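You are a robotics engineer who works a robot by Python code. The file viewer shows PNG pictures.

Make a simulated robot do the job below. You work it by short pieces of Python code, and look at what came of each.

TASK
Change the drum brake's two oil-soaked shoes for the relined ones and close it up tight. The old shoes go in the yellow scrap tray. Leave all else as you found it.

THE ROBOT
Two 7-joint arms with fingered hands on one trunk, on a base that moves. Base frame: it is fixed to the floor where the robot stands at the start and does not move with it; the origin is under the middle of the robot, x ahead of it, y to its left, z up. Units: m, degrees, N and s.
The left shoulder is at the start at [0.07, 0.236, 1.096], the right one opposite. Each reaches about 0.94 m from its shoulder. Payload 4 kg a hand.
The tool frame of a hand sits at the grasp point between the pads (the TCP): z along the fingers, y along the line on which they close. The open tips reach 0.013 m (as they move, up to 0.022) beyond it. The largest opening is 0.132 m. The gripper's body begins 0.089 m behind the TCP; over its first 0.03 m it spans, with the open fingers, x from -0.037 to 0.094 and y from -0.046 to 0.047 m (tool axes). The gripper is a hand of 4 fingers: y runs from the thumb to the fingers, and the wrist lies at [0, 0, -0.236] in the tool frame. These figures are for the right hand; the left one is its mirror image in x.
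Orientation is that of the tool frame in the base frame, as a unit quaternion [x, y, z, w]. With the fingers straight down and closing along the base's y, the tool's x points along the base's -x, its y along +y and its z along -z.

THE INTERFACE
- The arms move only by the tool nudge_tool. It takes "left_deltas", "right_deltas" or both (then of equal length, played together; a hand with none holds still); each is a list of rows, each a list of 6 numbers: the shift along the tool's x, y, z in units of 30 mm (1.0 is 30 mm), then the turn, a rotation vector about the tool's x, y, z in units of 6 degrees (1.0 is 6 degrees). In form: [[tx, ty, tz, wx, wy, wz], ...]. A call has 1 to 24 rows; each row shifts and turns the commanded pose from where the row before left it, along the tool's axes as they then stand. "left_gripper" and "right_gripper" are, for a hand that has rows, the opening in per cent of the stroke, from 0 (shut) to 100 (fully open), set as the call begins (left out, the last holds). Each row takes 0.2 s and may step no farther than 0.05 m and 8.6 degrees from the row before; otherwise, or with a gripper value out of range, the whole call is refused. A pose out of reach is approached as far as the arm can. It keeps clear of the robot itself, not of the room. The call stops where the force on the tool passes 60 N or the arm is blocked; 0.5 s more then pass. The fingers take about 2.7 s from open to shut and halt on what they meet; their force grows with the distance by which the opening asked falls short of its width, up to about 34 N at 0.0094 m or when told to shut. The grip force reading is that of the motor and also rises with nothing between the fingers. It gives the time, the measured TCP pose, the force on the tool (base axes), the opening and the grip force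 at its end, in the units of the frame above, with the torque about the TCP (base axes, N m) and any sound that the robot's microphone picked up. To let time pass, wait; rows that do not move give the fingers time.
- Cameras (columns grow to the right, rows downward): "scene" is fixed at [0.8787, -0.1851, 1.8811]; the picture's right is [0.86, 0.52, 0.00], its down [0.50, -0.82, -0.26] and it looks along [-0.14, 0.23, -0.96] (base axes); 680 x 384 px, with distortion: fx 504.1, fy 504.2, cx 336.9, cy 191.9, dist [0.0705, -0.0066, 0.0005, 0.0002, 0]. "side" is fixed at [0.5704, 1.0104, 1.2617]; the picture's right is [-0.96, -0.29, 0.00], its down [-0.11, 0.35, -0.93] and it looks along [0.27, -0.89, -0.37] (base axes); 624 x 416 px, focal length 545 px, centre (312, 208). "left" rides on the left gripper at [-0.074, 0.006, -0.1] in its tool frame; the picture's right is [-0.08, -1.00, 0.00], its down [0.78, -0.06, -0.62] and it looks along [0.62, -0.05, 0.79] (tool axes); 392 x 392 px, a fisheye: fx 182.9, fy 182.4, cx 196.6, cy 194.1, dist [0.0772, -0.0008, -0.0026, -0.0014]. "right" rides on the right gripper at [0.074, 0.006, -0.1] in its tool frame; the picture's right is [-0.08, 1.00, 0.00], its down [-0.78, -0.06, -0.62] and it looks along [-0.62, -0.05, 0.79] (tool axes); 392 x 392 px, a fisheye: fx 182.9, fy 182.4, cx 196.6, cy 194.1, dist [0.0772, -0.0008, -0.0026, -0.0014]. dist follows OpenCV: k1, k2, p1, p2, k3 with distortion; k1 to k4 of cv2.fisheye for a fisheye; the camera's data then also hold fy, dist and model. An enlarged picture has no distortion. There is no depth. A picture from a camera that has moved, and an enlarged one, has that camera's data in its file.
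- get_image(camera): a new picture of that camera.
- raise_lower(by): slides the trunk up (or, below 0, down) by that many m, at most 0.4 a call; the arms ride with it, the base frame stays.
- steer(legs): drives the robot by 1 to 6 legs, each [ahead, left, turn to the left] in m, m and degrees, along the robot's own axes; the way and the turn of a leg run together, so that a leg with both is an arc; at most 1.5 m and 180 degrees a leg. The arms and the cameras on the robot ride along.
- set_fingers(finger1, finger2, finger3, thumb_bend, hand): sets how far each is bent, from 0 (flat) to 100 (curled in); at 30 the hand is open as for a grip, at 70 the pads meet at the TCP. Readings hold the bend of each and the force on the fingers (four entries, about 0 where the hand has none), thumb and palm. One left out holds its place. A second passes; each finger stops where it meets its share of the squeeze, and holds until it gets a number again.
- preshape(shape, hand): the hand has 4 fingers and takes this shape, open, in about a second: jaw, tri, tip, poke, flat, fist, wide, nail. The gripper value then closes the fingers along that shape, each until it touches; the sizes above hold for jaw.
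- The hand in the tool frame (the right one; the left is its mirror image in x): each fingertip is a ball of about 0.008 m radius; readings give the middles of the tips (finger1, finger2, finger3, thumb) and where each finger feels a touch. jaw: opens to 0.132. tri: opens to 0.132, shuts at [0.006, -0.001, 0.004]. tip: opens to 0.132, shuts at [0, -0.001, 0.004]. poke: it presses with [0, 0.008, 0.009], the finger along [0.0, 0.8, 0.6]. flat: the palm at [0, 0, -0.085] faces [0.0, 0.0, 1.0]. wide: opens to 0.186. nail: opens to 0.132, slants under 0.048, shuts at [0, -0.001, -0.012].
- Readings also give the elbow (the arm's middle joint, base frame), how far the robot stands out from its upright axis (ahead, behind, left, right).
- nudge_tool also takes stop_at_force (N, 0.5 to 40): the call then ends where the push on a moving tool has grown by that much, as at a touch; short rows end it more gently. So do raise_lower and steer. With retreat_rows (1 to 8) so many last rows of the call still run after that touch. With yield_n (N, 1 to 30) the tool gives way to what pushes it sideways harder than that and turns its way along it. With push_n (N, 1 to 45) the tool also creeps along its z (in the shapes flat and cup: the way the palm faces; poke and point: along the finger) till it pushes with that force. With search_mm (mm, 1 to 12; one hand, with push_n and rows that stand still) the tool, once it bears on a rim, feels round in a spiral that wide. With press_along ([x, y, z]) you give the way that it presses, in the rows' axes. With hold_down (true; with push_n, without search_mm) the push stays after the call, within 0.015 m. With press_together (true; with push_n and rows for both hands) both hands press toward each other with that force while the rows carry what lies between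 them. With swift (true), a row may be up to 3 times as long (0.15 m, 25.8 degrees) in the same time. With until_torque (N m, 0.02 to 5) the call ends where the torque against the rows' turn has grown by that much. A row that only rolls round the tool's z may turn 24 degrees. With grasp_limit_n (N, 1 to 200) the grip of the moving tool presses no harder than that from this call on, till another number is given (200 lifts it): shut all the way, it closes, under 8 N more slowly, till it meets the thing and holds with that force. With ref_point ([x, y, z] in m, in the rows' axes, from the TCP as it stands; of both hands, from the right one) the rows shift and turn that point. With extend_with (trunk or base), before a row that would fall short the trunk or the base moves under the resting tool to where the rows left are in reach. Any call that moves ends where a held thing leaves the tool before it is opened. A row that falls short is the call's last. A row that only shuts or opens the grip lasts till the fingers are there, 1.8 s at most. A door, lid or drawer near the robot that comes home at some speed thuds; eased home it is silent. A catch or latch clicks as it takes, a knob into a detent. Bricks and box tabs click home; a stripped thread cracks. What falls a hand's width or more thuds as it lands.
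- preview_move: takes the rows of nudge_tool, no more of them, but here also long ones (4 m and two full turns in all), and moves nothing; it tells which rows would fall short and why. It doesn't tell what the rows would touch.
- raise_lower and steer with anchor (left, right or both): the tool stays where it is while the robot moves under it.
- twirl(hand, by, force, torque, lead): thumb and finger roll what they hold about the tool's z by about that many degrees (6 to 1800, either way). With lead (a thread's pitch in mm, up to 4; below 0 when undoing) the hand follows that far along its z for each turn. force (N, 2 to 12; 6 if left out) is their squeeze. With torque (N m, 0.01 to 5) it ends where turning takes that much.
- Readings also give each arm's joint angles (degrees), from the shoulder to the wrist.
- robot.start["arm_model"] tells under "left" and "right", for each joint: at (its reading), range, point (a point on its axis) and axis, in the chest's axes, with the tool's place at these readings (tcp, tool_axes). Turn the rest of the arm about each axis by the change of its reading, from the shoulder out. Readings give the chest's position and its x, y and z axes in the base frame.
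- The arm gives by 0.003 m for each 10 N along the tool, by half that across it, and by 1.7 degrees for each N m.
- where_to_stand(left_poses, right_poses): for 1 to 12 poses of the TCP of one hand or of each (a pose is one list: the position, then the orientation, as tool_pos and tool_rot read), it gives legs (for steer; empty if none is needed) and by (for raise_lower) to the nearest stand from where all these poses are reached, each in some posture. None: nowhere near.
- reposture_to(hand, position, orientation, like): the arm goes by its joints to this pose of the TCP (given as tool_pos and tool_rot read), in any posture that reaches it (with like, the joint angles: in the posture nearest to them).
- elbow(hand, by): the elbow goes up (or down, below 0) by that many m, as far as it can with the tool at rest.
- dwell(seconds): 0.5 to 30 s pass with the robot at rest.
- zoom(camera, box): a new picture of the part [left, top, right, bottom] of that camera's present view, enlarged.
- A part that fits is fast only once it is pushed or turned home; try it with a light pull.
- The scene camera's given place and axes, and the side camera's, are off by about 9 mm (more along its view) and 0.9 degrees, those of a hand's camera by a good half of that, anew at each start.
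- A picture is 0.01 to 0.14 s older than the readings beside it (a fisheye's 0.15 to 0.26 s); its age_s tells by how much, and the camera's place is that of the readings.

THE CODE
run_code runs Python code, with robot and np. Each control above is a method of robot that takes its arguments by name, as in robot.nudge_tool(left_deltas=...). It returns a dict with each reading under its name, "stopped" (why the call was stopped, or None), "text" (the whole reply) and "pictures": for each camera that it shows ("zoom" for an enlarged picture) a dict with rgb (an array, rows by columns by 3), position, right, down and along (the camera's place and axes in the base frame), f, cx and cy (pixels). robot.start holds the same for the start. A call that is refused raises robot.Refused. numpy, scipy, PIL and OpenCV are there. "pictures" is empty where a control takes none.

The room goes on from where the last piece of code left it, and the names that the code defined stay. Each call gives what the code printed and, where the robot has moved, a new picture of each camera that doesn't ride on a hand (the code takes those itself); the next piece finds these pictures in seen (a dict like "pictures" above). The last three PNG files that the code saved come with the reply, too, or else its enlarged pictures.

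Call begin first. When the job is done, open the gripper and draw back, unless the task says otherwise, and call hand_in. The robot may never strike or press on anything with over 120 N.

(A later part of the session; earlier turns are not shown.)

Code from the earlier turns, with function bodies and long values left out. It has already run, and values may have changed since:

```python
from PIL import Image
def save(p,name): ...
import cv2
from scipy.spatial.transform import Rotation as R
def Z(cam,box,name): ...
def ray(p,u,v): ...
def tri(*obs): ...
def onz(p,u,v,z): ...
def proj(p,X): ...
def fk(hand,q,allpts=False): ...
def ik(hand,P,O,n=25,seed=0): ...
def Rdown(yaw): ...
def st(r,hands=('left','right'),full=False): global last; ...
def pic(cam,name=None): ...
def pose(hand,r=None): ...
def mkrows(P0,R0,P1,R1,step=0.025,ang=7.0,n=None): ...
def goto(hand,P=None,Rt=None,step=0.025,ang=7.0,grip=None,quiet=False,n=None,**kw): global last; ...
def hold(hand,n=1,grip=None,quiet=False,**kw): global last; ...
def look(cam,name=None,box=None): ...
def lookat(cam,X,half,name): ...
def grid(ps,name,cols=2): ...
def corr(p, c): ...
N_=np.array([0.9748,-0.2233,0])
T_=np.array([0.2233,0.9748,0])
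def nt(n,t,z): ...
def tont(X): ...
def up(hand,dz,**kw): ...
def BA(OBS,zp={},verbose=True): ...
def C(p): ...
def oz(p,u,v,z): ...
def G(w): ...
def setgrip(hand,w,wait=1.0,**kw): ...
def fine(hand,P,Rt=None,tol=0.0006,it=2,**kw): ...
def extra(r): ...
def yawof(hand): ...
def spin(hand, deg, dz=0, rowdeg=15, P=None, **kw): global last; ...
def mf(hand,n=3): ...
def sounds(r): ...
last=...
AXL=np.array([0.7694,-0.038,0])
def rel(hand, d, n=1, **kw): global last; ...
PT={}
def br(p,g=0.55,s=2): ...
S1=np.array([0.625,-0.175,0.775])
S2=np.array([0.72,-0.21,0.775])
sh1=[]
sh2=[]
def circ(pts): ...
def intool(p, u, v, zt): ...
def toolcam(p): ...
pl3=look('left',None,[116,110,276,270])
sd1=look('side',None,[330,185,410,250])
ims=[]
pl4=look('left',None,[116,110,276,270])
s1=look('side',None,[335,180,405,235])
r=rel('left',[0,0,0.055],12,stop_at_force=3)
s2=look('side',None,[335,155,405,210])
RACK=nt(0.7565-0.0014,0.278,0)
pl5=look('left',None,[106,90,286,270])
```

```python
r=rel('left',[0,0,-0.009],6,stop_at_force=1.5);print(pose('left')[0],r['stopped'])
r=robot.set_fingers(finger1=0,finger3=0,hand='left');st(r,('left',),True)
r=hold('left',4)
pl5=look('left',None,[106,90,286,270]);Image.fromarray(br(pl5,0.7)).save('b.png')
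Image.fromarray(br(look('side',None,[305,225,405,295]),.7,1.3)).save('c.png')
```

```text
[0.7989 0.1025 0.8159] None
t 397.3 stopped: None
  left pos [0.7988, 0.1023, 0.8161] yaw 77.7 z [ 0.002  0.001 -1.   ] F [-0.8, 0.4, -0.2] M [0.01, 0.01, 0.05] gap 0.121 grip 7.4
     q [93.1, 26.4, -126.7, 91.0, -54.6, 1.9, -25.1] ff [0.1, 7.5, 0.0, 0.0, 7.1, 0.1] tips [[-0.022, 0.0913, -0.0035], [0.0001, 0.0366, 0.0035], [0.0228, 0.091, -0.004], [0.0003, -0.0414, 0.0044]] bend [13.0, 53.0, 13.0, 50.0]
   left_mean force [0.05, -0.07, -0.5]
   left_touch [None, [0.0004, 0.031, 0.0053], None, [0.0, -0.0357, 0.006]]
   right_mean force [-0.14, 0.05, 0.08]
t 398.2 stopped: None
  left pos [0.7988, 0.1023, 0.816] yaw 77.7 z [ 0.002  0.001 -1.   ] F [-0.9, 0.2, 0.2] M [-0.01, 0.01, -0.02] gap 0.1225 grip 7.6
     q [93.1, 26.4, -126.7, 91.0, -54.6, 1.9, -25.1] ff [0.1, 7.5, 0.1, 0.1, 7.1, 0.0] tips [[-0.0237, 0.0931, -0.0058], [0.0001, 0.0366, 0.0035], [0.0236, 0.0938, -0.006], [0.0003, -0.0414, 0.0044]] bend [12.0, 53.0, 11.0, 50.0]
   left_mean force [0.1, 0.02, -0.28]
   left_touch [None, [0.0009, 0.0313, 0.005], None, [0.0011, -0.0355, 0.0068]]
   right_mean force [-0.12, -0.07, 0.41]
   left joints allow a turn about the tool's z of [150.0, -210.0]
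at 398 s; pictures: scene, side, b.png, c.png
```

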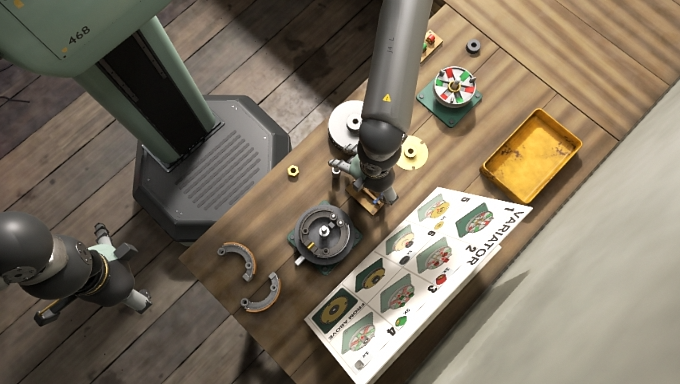

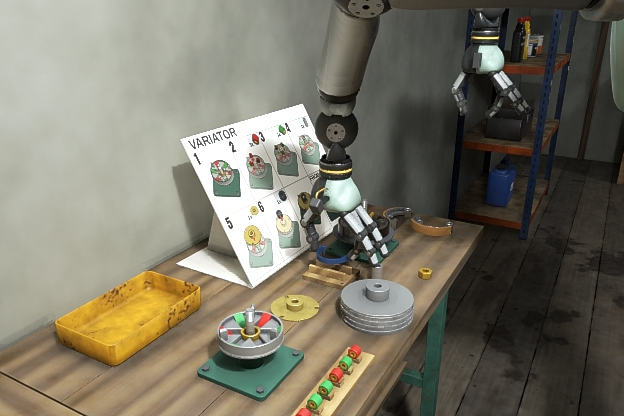

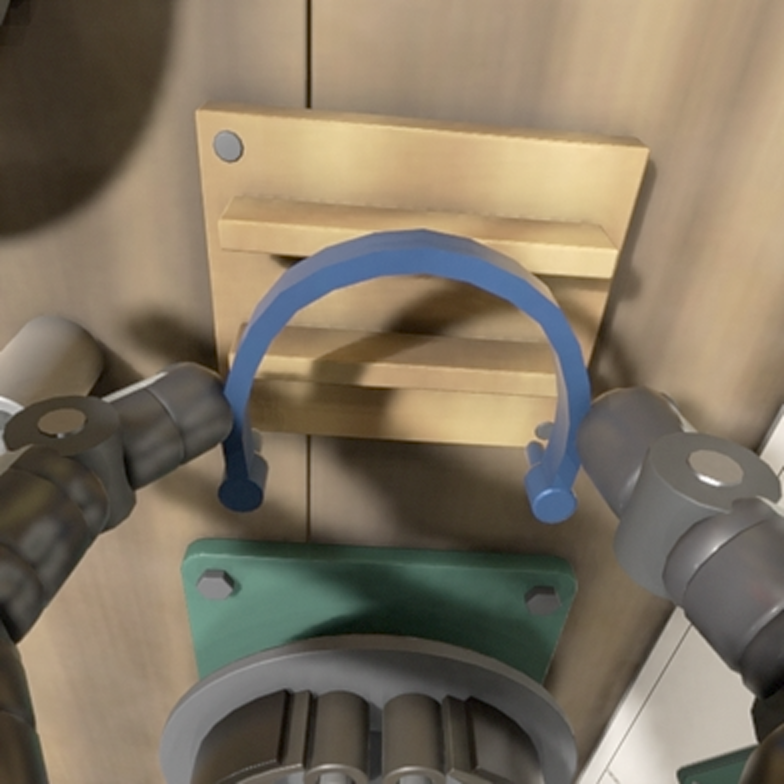

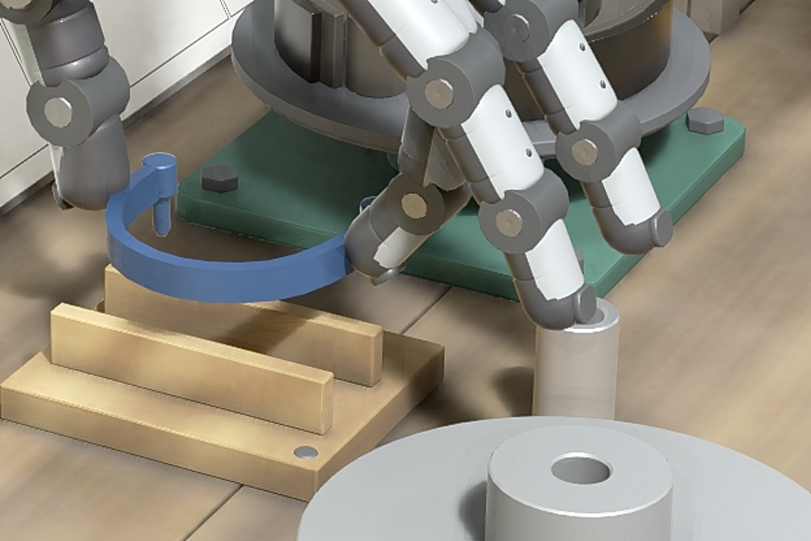

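```python
r=robot.dwell(seconds=2);last=r;print(r['left_fingertips'],r['left_bend'])
for zt in (0.026,0.029):
    print(zt,[intool(pl5,u/2,v/2,zt) for u,v in ((219,246),(613,275),(230,378),(555,396))])
print('heads',[intool(pl5,u/2,v/2,0.005) for u,v in ((240,494),(554,504))])
r=rel('left',[0,0,-0.007],7,stop_at_force=1.5);print(pose('left')[0],r['stopped'],r['left_finger forces'])
pl5=look('left',None,[106,90,286,270]);Image.fromarray(br(pl5,0.7)).save('b.png')
Image.fromarray(br(look('side',None,[305,225,405,295]),.7,1.3)).save('c.png')
```

```text
[[-0.0237, 0.0931, -0.0058], [0.0001, 0.0366, 0.0035], [0.0236, 0.0938, -0.006], [0.0003, -0.0414, 0.0044]] [12.0, 53.0, 11.0, 50.0]
0.026 [array([-0.0227,  0.036 ,  0.026 ]), array([-0.0226, -0.0385,  0.026 ]), array([0.0059, 0.036 , 0.026 ]), array([ 0.0052, -0.0336,  0.026 ])]
0.029 [array([-0.0215,  0.0367,  0.029 ]), array([-0.0214, -0.0397,  0.029 ]), array([0.0078, 0.0367, 0.029 ]), array([ 0.0071, -0.0346,  0.029 ])]
heads [array([0.0197, 0.0312, 0.005 ]), array([ 0.0178, -0.0322,  0.005 ])]
[0.7975 0.1028 0.8088] None [0.1, 7.6, 0.1, 0.0, 7.1, 0.1]
at 402 s; pictures: scene, side, b.png, c.png
```

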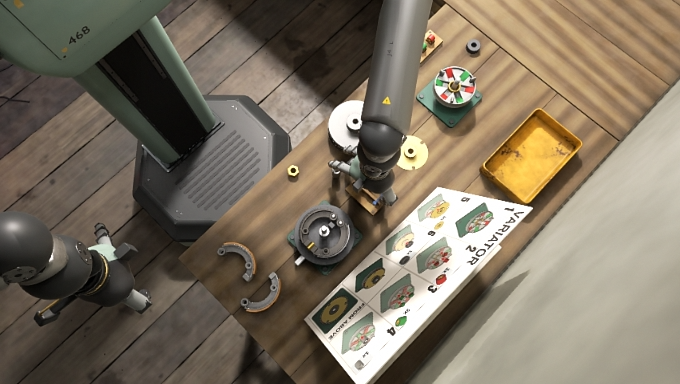

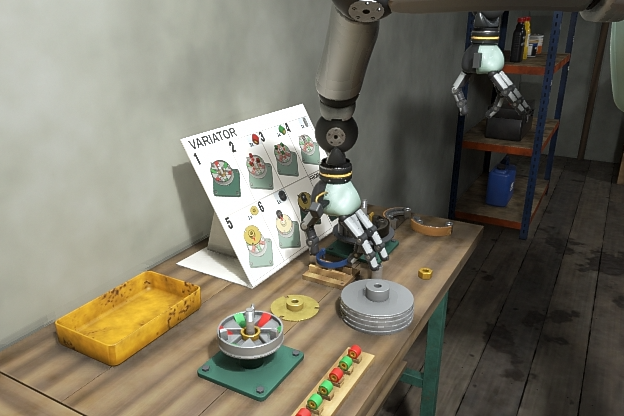

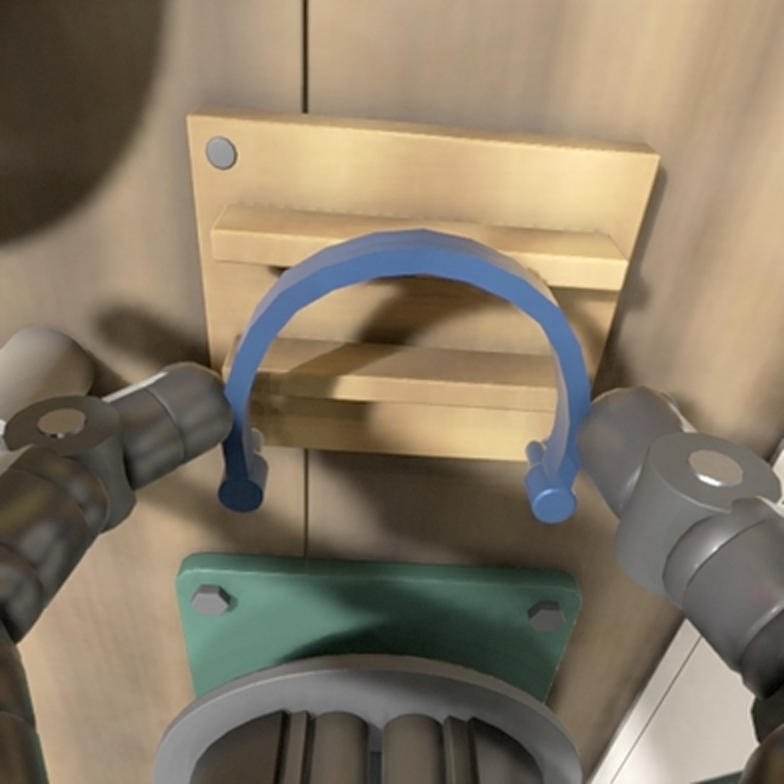

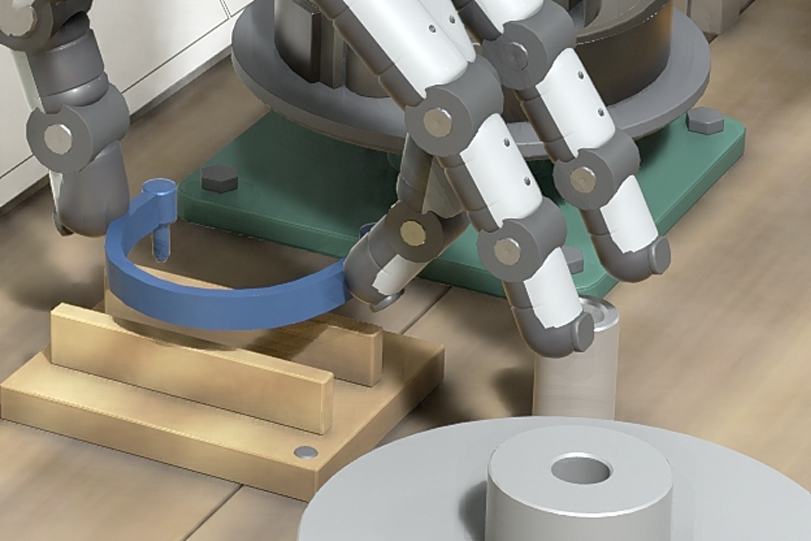

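```python
r=rel('left',[0,0,-0.0075],12,stop_at_force=1.5);print(pose('left')[0],r['stopped'],r['left_finger forces'],mf('left'),last.get('left_touch'))
pl5=look('left',None,[106,90,286,270]);Image.fromarray(br(pl5,0.7)).save('b.png')
Image.fromarray(br(look('side',None,[305,225,405,295]),.7,1.3)).save('c.png')
```

```text
[0.7982 0.1013 0.8012] None [0.1, 7.5, 0.0, 0.1, 7.0, 0.0] [-0.18  0.13 -0.46] [None, [0.001, 0.0313, 0.0046], None, [0.001, -0.035, 0.0061]]
at 405 s; pictures: scene, side, b.png, c.png
```

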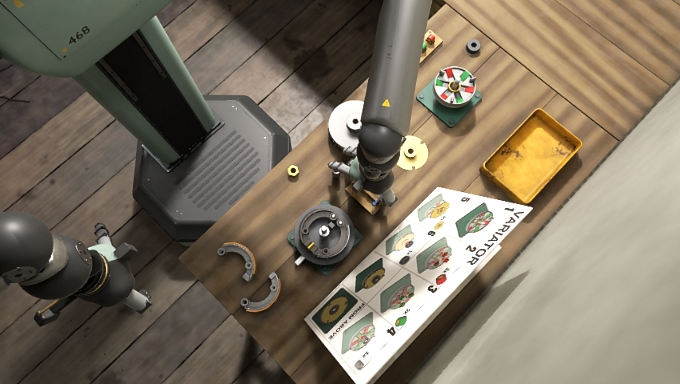

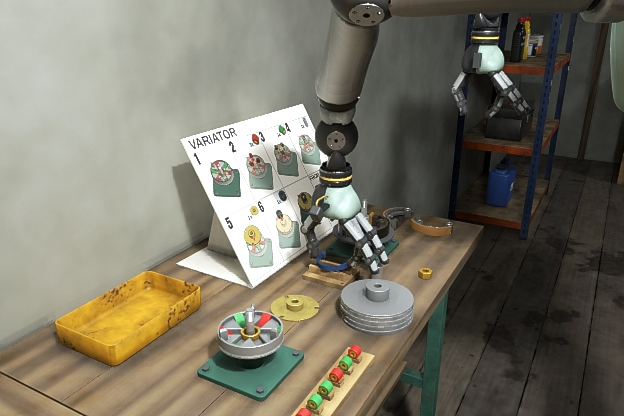

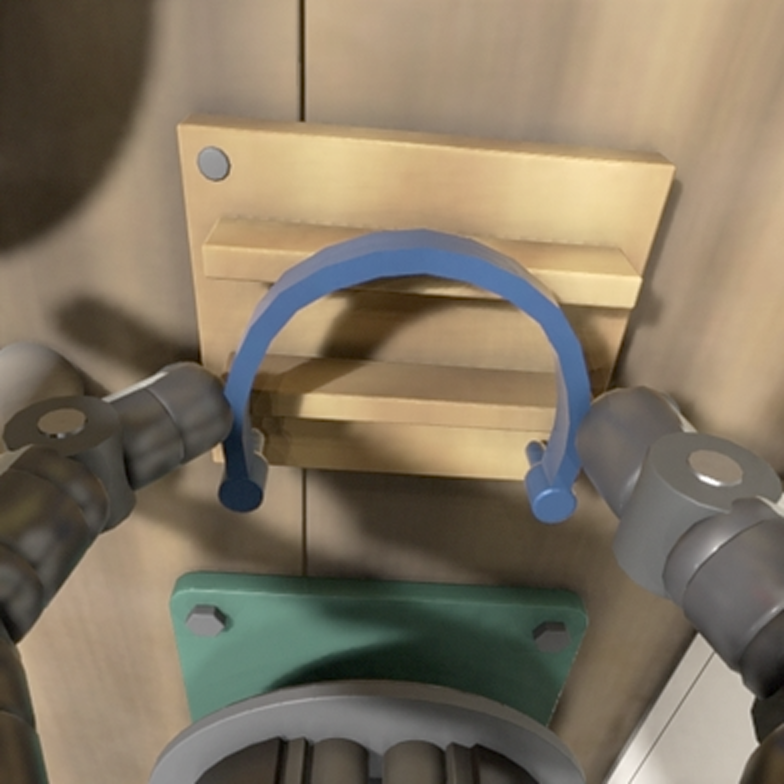

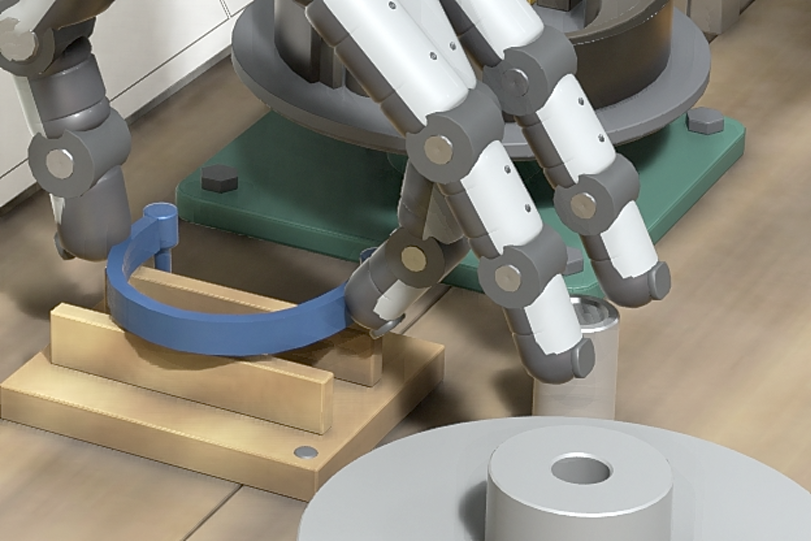

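```python
for i in range(3):
    r=rel('left',[0,0,-0.0012],2,stop_at_force=1.5);F=mf('left');print(pose('left')[0],r['stopped'],r['left_finger forces'],F,last.get('left_touch'))
    if r['stopped'] or F[2]>0.2: break
pl5=look('left',None,[106,90,286,270]);Image.fromarray(br(pl5,0.7)).save('b.png')
Image.fromarray(br(look('side',None,[305,225,405,295]),.7,1.3)).save('c.png')
```

```text
[0.797  0.1015 0.8007] None [0.0, 7.5, 0.1, 0.0, 7.1, 0.0] [-0.16  0.08 -0.58] [None, [0.001, 0.0314, 0.0045], None, [0.001, -0.0349, 0.0055]]
[0.7982 0.1022 0.7987] None [0.0, 7.5, 0.0, 0.0, 7.7, 0.0] [ 0.32 -0.27  0.37] [None, [0.0015, 0.0313, 0.0047], None, [0.0006, -0.035, 0.0047]]
at 408 s; pictures: scene, side, b.png, c.png
```

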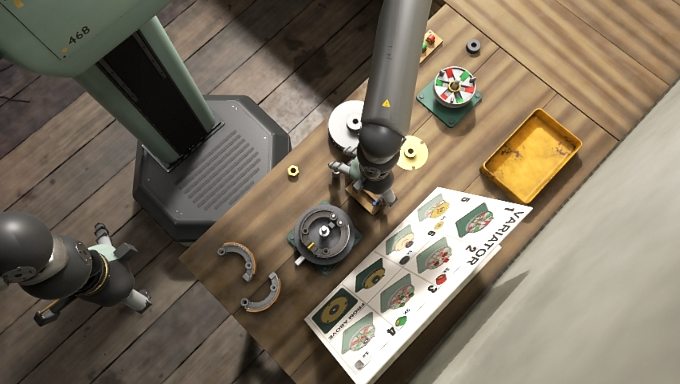

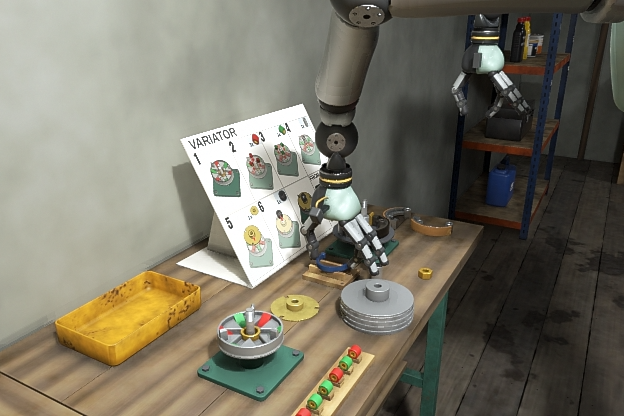

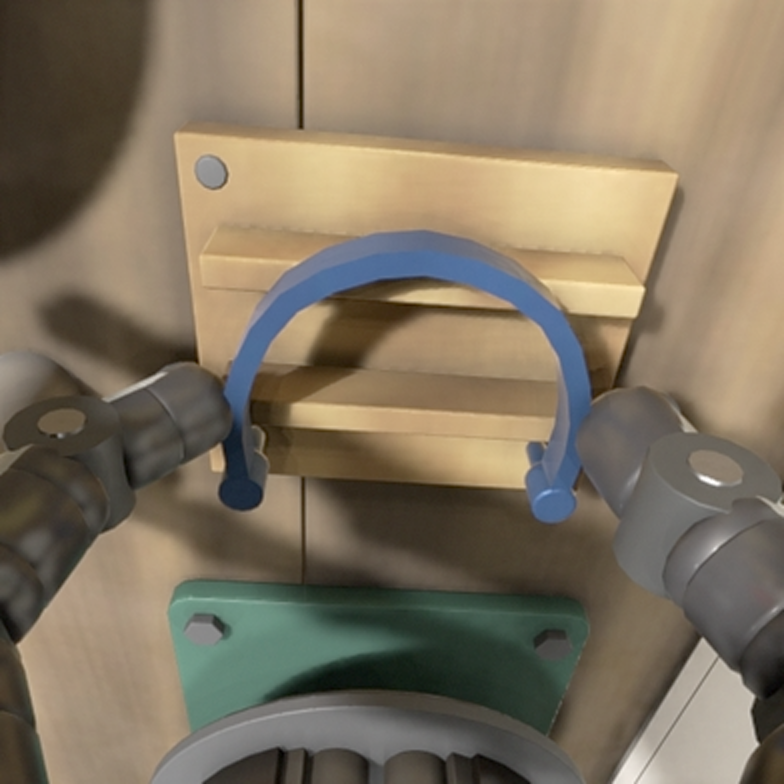

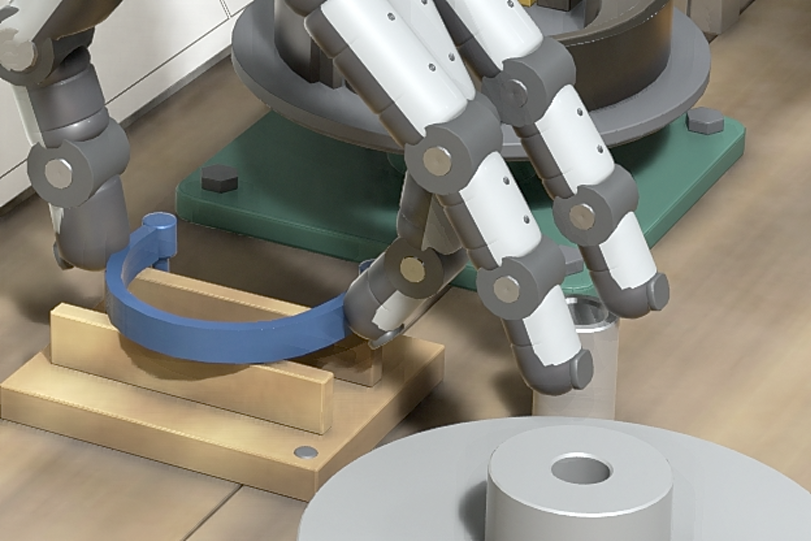

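```python
SPRSET=pose('left'); SPRSETPIC=pl5
r=robot.set_fingers(finger1=0,finger2=47,finger3=0,thumb_bend=45,hand='left');st(r,('left',),True)
r=hold('left',2,quiet=True)
pl6=look('left',None,[106,90,286,270]);Image.fromarray(br(pl6,0.7)).save('a.png')
r=rel('left',[0,0,0.03],6,stop_at_force=2);print(r['stopped'])
r=rel('left',[0,0,0.09],5)
Image.fromarray(br(look('side',None,[305,225,405,295]),.7,1.3)).save('c.png')
st(robot.preshape(shape='tip',hand='left'),('left',))
setgrip('left',0.03)
goto('left',AXL+0.03*T_+[0,0,0.92],77.5)
pl7=lookat('left',AXL+[0,0,0.82],60,None);Image.fromarray(br(pl7,0.7)).save('b.png')
```

```text
t 409.5 stopped: None
  left pos [0.7982, 0.1024, 0.7984] yaw 77.7 z [ 0.002  0.001 -1.   ] F [-0.7, -0.8, -0.7] M [-0.01, 0.03, 0.02] gap 0.1419 grip 0.0
     q [91.1, 25.8, -127.1, 89.1, -53.3, 1.2, -26.0] ff [0.0, 0.0, 0.0, 0.0, 0.0, 0.0] tips [[-0.0224, 0.1046, -0.0123], [0.0006, 0.0464, 0.0054], [0.023, 0.101, -0.0106], [0.0001, -0.0511, 0.0028]] bend [0.0, 47.0, 2.0, 46.0]
   left_mean force [0.17, 0.06, 0.17]
   right_mean force [-0.1, -0.04, -0.1]
None
t 414.5 stopped: None
  left pos [0.7966, 0.1014, 0.9173] yaw 77.7 z [ 0.002  0.001 -1.   ] F [0.0, 0.0, -0.5] M [-0.01, -0.01, -0.01] gap 0.1008 grip 0.0
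gap 0.0297 grip 0.1 ff [0.0, 0.0, 0.0, 0.0, 0.1, 0.0] tips [[-0.0231, 0.102, -0.0113], [0.0006, 0.0236, 0.0048], [0.0234, 0.1004, -0.0094], [0.0004, -0.0236, 0.0039]] F [-0.1, 0.2, 0.4] M [0.0, -0.01, 0.01]
t 420.0 stopped: None
  left pos [0.777, -0.0104, 0.9227] yaw 77.7 z [ 0.002  0.001 -1.   ] F [-0.1, 1.3, -0.4] M [0.0, 0.0, -0.01] gap 0.0297 grip 0.0
   left joints allow a turn about the tool's z of [170.0, -190.0]
at 420 s; pictures: scene, side, a.png, c.png, b.png
```

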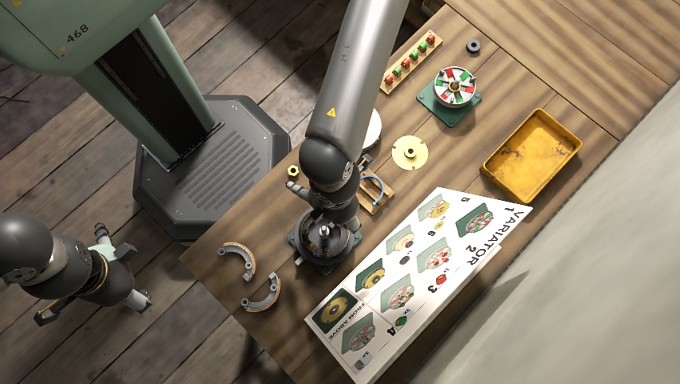

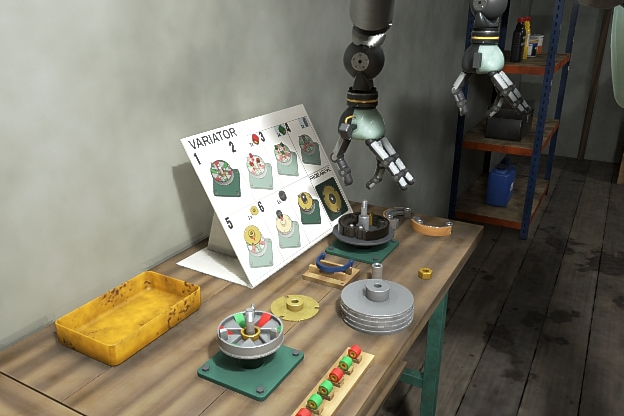

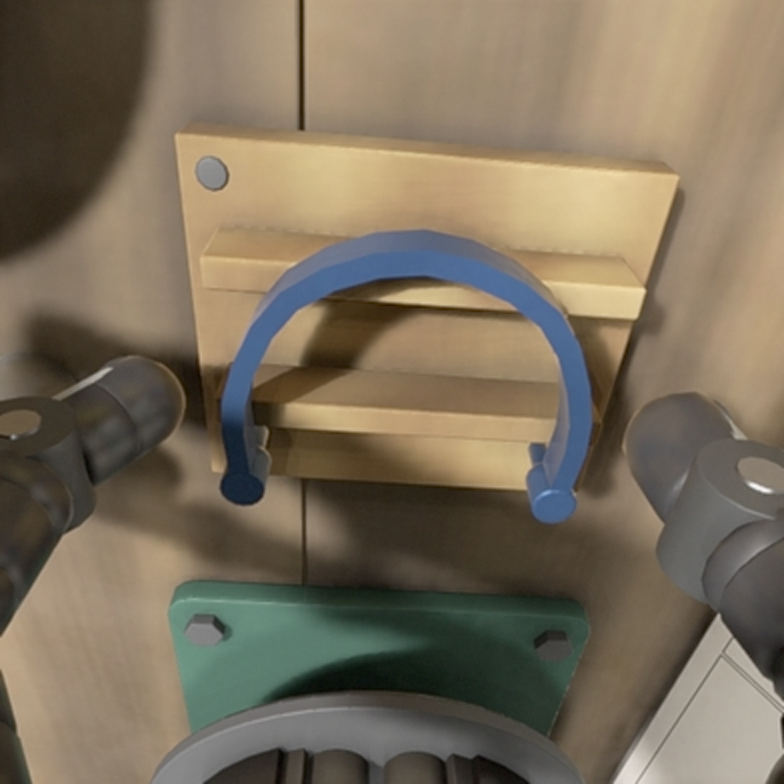

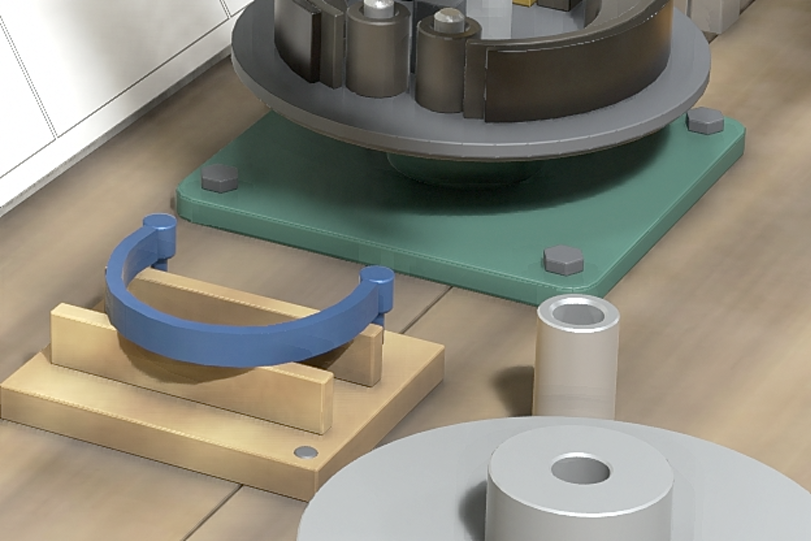

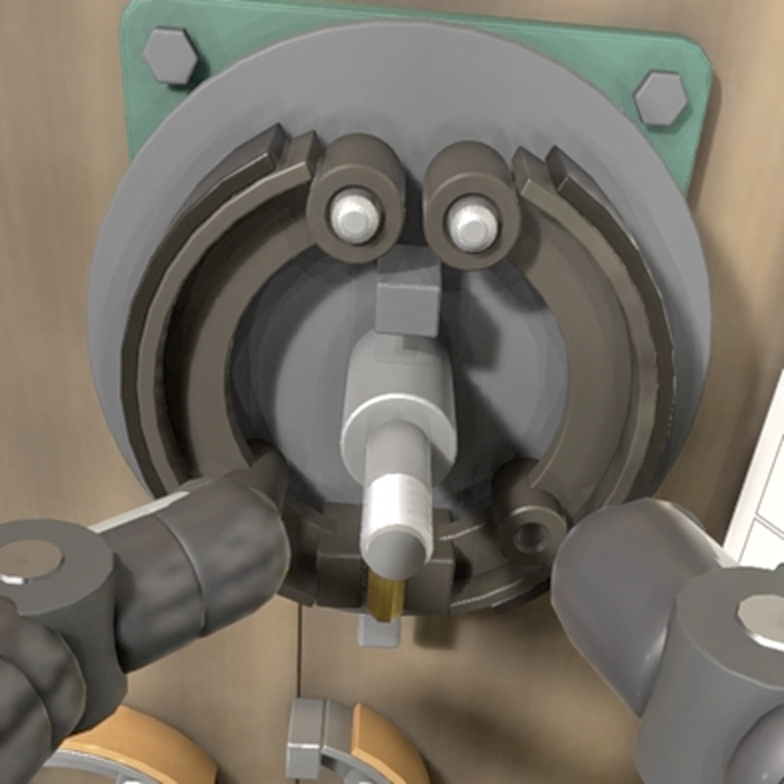

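```python
setgrip('left',0.010)
goto('left',AXL+[0,0,0.93],101.5)
pp=look('side',None,[325,120,415,215]);Image.fromarray(br(pp,.7,1.6)).save('a.png')
print({k:v for k,v in pp.items() if k!='rgb'},last['left_fingertips'])
setgrip('left',0.07)
goto('left',AXL+0.0*T_+[0,0,0.90],77.5)
a1=lookat('left',AXL+[0,0,0.82],60,None)
goto('left',AXL+[0,0,0.90],167.5,ang=8)
a2=lookat('left',AXL+[0,0,0.82],60,None)
goto('left',AXL+[0,0,0.90],-12.5,ang=8)
a3=lookat('left',AXL+[0,0,0.82],60,None)
grid([br(a,.65,1.5) for a in (a1,a2,a3)],'b.png',2)
goto('left',AXL+[0,0,0.95],77.5,ang=8)
sd2=look('side',None,[335,192,395,240]);Image.fromarray(br(sd2,0.6,1.5)).save('c.png')
```

```text
gap 0.0089 grip 0.1 ff [0.1, 0.0, 0.0, 0.0, 0.0, 0.0] tips [[-0.023, 0.1028, -0.0119], [0.0, 0.0134, 0.0051], [0.0234, 0.1018, -0.0123], [-0.0006, -0.0148, 0.0039]] F [0.4, 0.4, -0.4] M [0.01, 0.01, 0.0]
t 423.4 stopped: None
  left pos [0.7701, -0.037, 0.9292] yaw 101.2 z [-0.003 -0.003 -1.   ] F [-1.0, 0.0, 0.2] M [0.02, -0.01, -0.01] gap 0.0089 grip 0.0
   left joints allow a turn about the tool's z of [200.0, -160.0]
{'position': array([0.5704, 1.0104, 1.2617]), 'right': array([-0.9567, -0.291 ,  0.    ]), 'down': array([-0.1062,  0.3493, -0.931 ]), 'along': array([ 0.2709, -0.8907, -0.3651]), 'f': 2385.6, 'cx': 58.0, 'cy': 385.3, 'age_s': 0.048} [[-0.023, 0.1028, -0.0119], [0.0, 0.0134, 0.0051], [0.0234, 0.1018, -0.0123], [-0.0006, -0.0148, 0.0039]]
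gap 0.0699 grip 0.1 ff [0.0, 0.1, 0.1, 0.0, 0.0, 0.1] tips [[-0.023, 0.1028, -0.0119], [0.0, 0.0422, 0.0047], [0.0234, 0.1018, -0.0123], [0.0002, -0.0441, 0.0037]] F [0.7, -0.2, 0.1] M [0.0, 0.0, 0.0]
t 426.6 stopped: None
  left pos [0.7668, -0.0374, 0.8993] yaw 77.3 z [-0.004  0.002 -1.   ] F [0.2, 1.1, 0.5] M [0.0, -0.02, -0.01] gap 0.0699 grip 0.0
   left joints allow a turn about the tool's z of [170.0, -190.0]
t 429.5 stopped: None
  left pos [0.7697, -0.0389, 0.9004] yaw 167.6 z [ 0.004 -0.    -1.   ] F [0.2, 0.3, 0.2] M [0.01, -0.04, -0.02] gap 0.0699 grip 0.0
   left joints allow a turn about the tool's z of [260.0, -100.0]
t 432.8 stopped: None
  left pos [0.7719, -0.037, 0.9007] yaw -87.9 z [ 0.003 -0.003 -1.   ] F [0.2, 0.4, -0.6] M [0.02, 0.02, -0.02] gap 0.0702 grip 0.0
   left hand out of reach, approached as far as the arm can row 14 (row 14: joint 5, 7 at its end (1 is at the shoulder); short by 0.001 m and 5.0 degrees)
   left joints allow a turn about the tool's z of [360.0, 0.0]
t 433.1 stopped: None
  left pos [0.7725, -0.0375, 0.9007] yaw -87.9 z [ 0.001 -0.001 -1.   ] F [-0.3, -0.5, -0.1] M [-0.01, -0.03, -0.01] gap 0.0702 grip 0.1
   left hand out of reach, approached as far as the arm can row 1 (row 1: joint 5, 7 at its end (1 is at the shoulder); short by 0.003 m and 8.0 degrees)
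   left joints allow a turn about the tool's z of [360.0, 0.0]
at 433 s; pictures: scene, side, a.png, b.png, c.png
```

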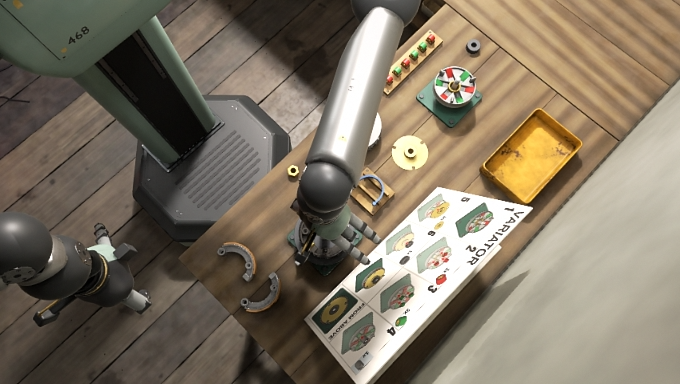

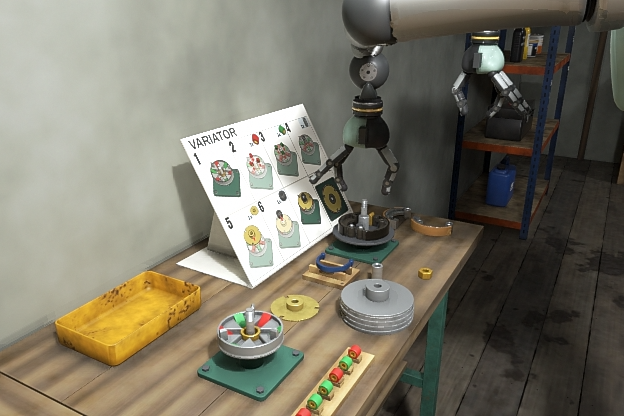

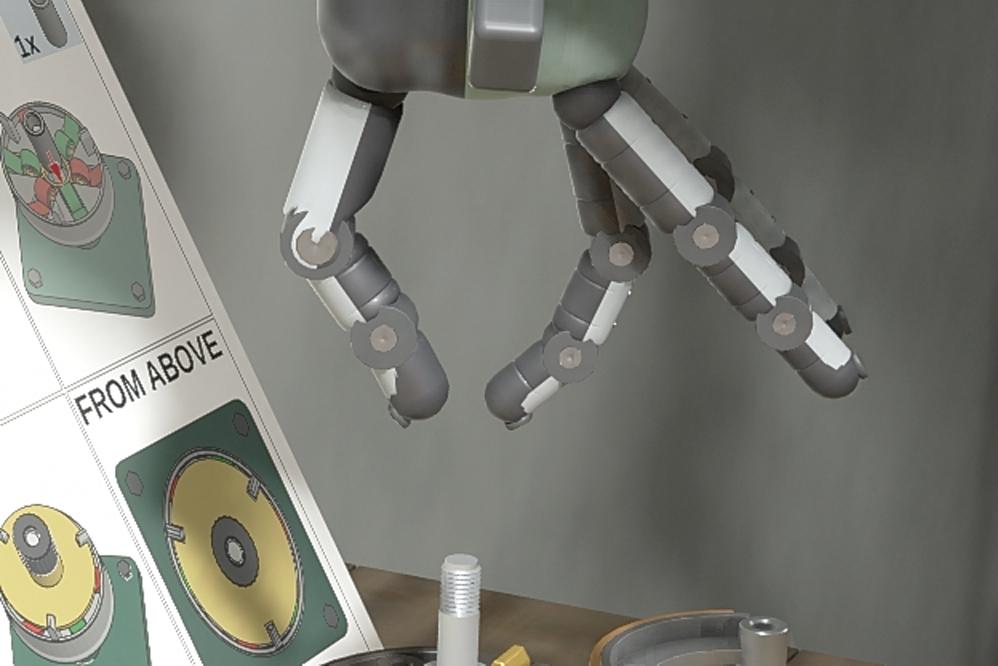

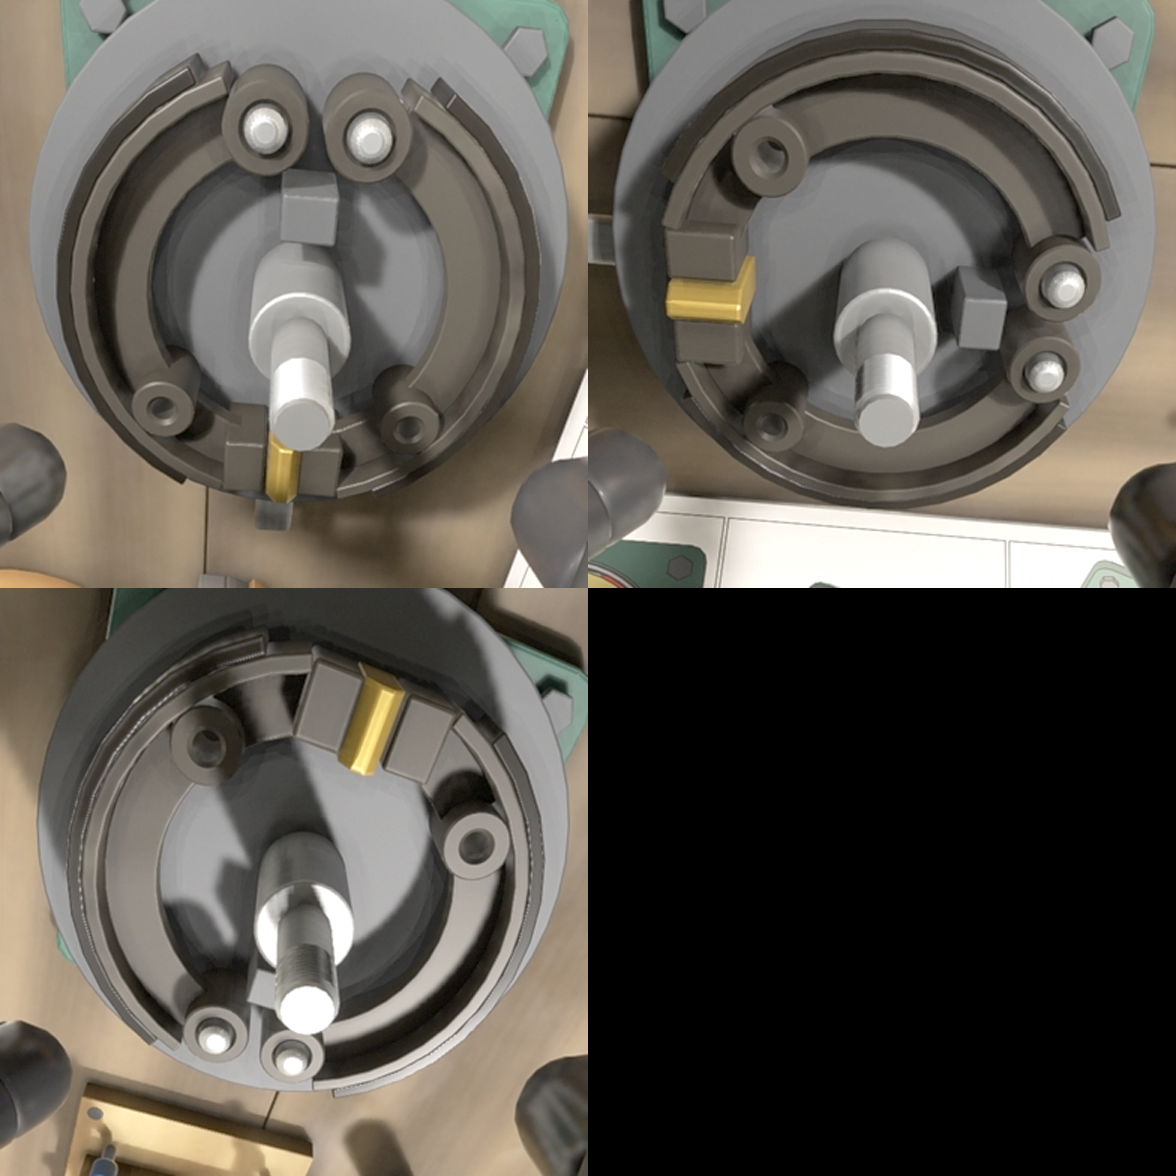

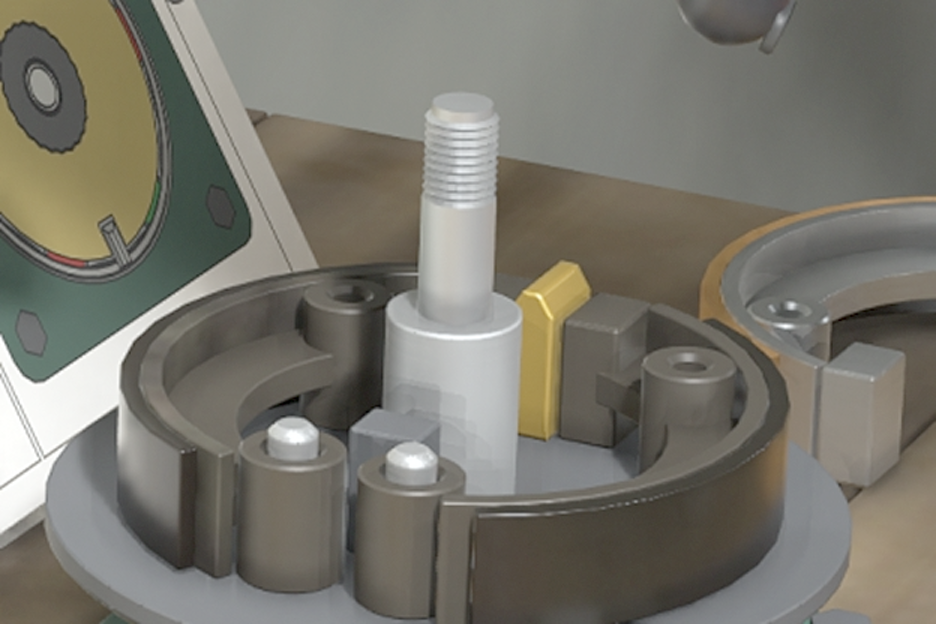

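```python
def uyaw(hand):
    y=yawof(hand); q7=last[hand+'_joint angles'][6]
    est=70-q7   # both hands: joint 7 falls as yaw rises
    return y+360*np.round((est-y)/360)
def short(r): return [k for k in r if 'out of reach' in k]
def go(hand,P=None,yaw=None,step=0.025,ang=8,quiet=False,**kw):
    # straight move with fingers down, yaw unwrapped; raises when short
    P0,_=pose(hand);y0=uyaw(hand);P=P0 if P is None else np.array(P,float);yaw=y0 if yaw is None else yaw
    m=int(np.ceil(abs(yaw-y0)/150)) or 1
    for i in range(1,m+1):
        r=goto(hand,P0+(P-P0)*i/m,y0+(yaw-y0)*i/m,step=step,ang=ang,quiet=True,**kw)
        if short(r): st(r,(hand,)); raise RuntimeError('short')
        if r['stopped']: break
    if not quiet: print(hand,'at',pose(hand)[0],'nt',tont(pose(hand)[0]),'yaw %.1f'%uyaw(hand),'F',r[hand+'_wrist_force'],'stopped',r['stopped'])
    return r
print(uyaw('left'),uyaw('right'))
go('left',AXL+[0,0,0.95],77.5)
def ortho(p,ctr,z,half=0.07,res=0.0002,g=0.65,ang=0,gridstep=0.01):
    # top view at height z: right=+n, up=+t (turned by ang)
    q=C(p);m=int(2*half/res);a=(np.arange(m)-m/2+.5)*res
    e1=R.from_euler('z',ang,degrees=True).apply(N_);e2=R.from_euler('z',ang,degrees=True).apply(T_)
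    X=np.array([ctr[0],ctr[1],z])+a[None,:,None]*e1-a[:,None,None]*e2-q['position']
    w=X@q['along'];u=q['cx']+q['f']*(X@q['right'])/w;v=q['cy']+q['f']*(X@q['down'])/w
    im=cv2.remap((255*(p['rgb']/255.)**g).astype(np.uint8),u.astype(np.float32),v.astype(np.float32),cv2.INTER_CUBIC)
    if gridstep:
        for k in np.arange(-int(half/gridstep),int(half/gridstep)+1):
            for j in np.arange(-int(half/gridstep),int(half/gridstep)+1):
                cv2.circle(im,(int(m/2+k*gridstep/res),int(m/2+j*gridstep/res)),3 if k==0 and j==0 else 1,(255,0,0),-1)
    return im
for k,o in {'pinN':[(a1,264,130),(a2,1069-588,291),(a3,292,1064-588)],'pinF':[(a1,367,141),(a2,1046-588,378),(a3,215,1041-588)],'eyeN':[(a1,163,407),(a2,770-588,156),(a3,477,845-588)],'eyeF':[(a1,410,427),(a2,772-588,425),(a3,206,748-588)],'stud':[(a1,302,423),(a2,887-588,421),(a3,308,1010-588)]}.items():
    X,e=tri(*[(C(p),u/1.5,v/1.5) for p,u,v in o]);PT['L'+k]=X;print(k,X,tont(X-AXL),e)
grid([ortho(a2,AXL,0.8205),ortho(a3,AXL,0.8205)],'a.png')
grid([ortho(sh1[1],S1,0.780,0.06),ortho(sh2[1],S2,0.780,0.06)],'b.png')
```

```text
-87.89312179416451 76.92567484933515
t 433.5 stopped: None
  left pos [0.7731, -0.0377, 0.8995] yaw -87.4 z [-0.007 -0.004 -1.   ] F [0.0, 0.1, -0.4] M [-0.03, -0.03, -0.01] gap 0.0702 grip 0.0
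   left hand out of reach, approached as far as the arm can row 1 (row 1: joint 5, 7 at its end (1 is at the shoulder); short by 0.003 m and 7.0 degrees)
   left joints allow a turn about the tool's z of [360.0, 0.0]
Traceback (most recent call last):
  File "code46", line 18, in <module>
    go('left',AXL+[0,0,0.95],77.5)
    ~~^^^^^^^^^^^^^^^^^^^^^^^^^^^^
  File "code46", line 13, in go
    if short(r): st(r,(hand,)); raise RuntimeError('short')
                                ^^^^^^^^^^^^^^^^^^^^^^^^^^^
RuntimeError: short
at 434 s; pictures: scene, side
```

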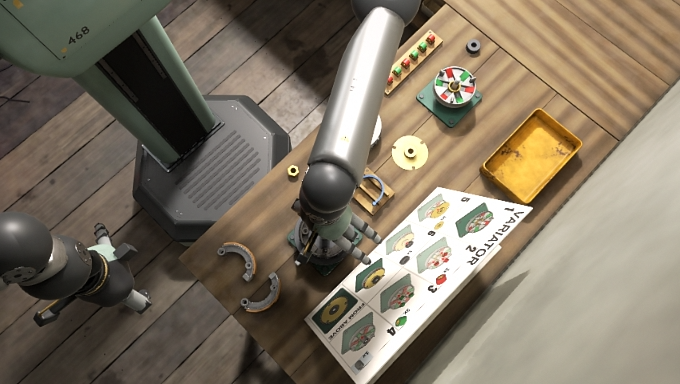

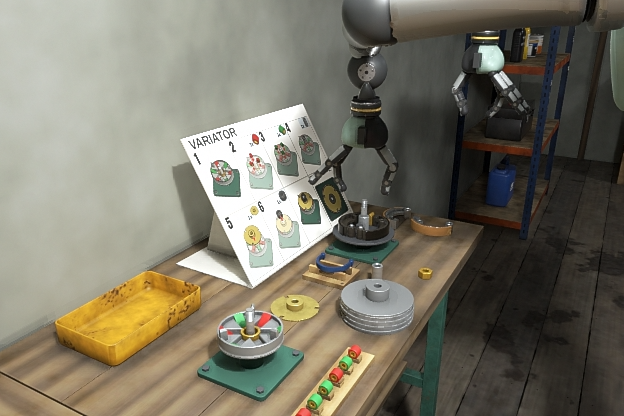

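```python
def uyaw(hand):
    y=yawof(hand); q7=last[hand+'_joint angles'][6]
    est=70-q7 if hand=='right' else 90+q7
    return y+360*np.round((est-y)/360)
print(uyaw('left'),last['left_joint angles'])
go('left',AXL+[0,0,0.95],77.5)
def ortho(p,ctr,z,half=0.07,res=0.0002,g=0.65,ang=0,gridstep=0.01):
    # top view at height z: right=+n, up=+t (turned by ang)
    q=C(p);m=int(2*half/res);a=(np.arange(m)-m/2+.5)*res
    e1=R.from_euler('z',ang,degrees=True).apply(N_);e2=R.from_euler('z',ang,degrees=True).apply(T_)
    X=np.array([ctr[0],ctr[1],z])+a[None,:,None]*e1-a[:,None,None]*e2-q['position']
    w=X@q['along'];u=q['cx']+q['f']*(X@q['right'])/w;v=q['cy']+q['f']*(X@q['down'])/w
    im=cv2.remap((255*(p['rgb']/255.)**g).astype(np.uint8),u.astype(np.float32),v.astype(np.float32),cv2.INTER_CUBIC)
    if gridstep:
        for k in np.arange(-int(half/gridstep),int(half/gridstep)+1):
            for j in np.arange(-int(half/gridstep),int(half/gridstep)+1):
                cv2.circle(im,(int(m/2+k*gridstep/res),int(m/2+j*gridstep/res)),3 if k==0 and j==0 else 1,(255,0,0),-1)
    return im
for k,o in {'pinN':[(a1,264,130),(a2,1069-588,291),(a3,292,1064-588)],'pinF':[(a1,367,141),(a2,1046-588,378),(a3,215,1041-588)],'eyeN':[(a1,163,407),(a2,770-588,156),(a3,477,845-588)],'eyeF':[(a1,410,427),(a2,772-588,425),(a3,206,748-588)],'stud':[(a1,302,423),(a2,887-588,421),(a3,308,1010-588)]}.items():
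    X,e=tri(*[(C(p),u/1.5,v/1.5) for p,u,v in o]);PT['L'+k]=X;print(k,X,tont(X-AXL),e)
grid([ortho(a2,AXL,0.8205),ortho(a3,AXL,0.8205)],'a.png')
grid([ortho(sh1[1],S1,0.780,0.06),ortho(sh2[1],S2,0.780,0.06)],'b.png')
```

```text
272.5920223684083 [82.8, 14.0, -93.5, 81.5, -83.5, -5.9, 173.0]
left at [ 0.769  -0.0368  0.9504] nt [0.7578 0.1358 0.9504] yaw 77.5 F [0.2, 0.7, 0.5] stopped None
pinN [0.7671 0.0024 0.8277] [-0.0112  0.0388  0.8277] [0.0003, 0.0005, 0.0004]
pinF [ 0.7871 -0.0027  0.8281] [0.0094 0.0384 0.8281] [0.0007, 0.0008, 0.0006]
eyeN [ 0.7322 -0.0566  0.8231] [-0.0321 -0.0265  0.8231] [0.0006, 0.0011, 0.0009]
eyeF [ 0.7926 -0.07    0.8247] [ 0.0297 -0.0261  0.8247] [0.0004, 0.0013, 0.0011]
stud [ 0.7687 -0.0382  0.8722] [-0.0006 -0.0004  0.8722] [0.0005, 0.0009, 0.0006]
at 440 s; pictures: scene, side, a.png, b.png
```

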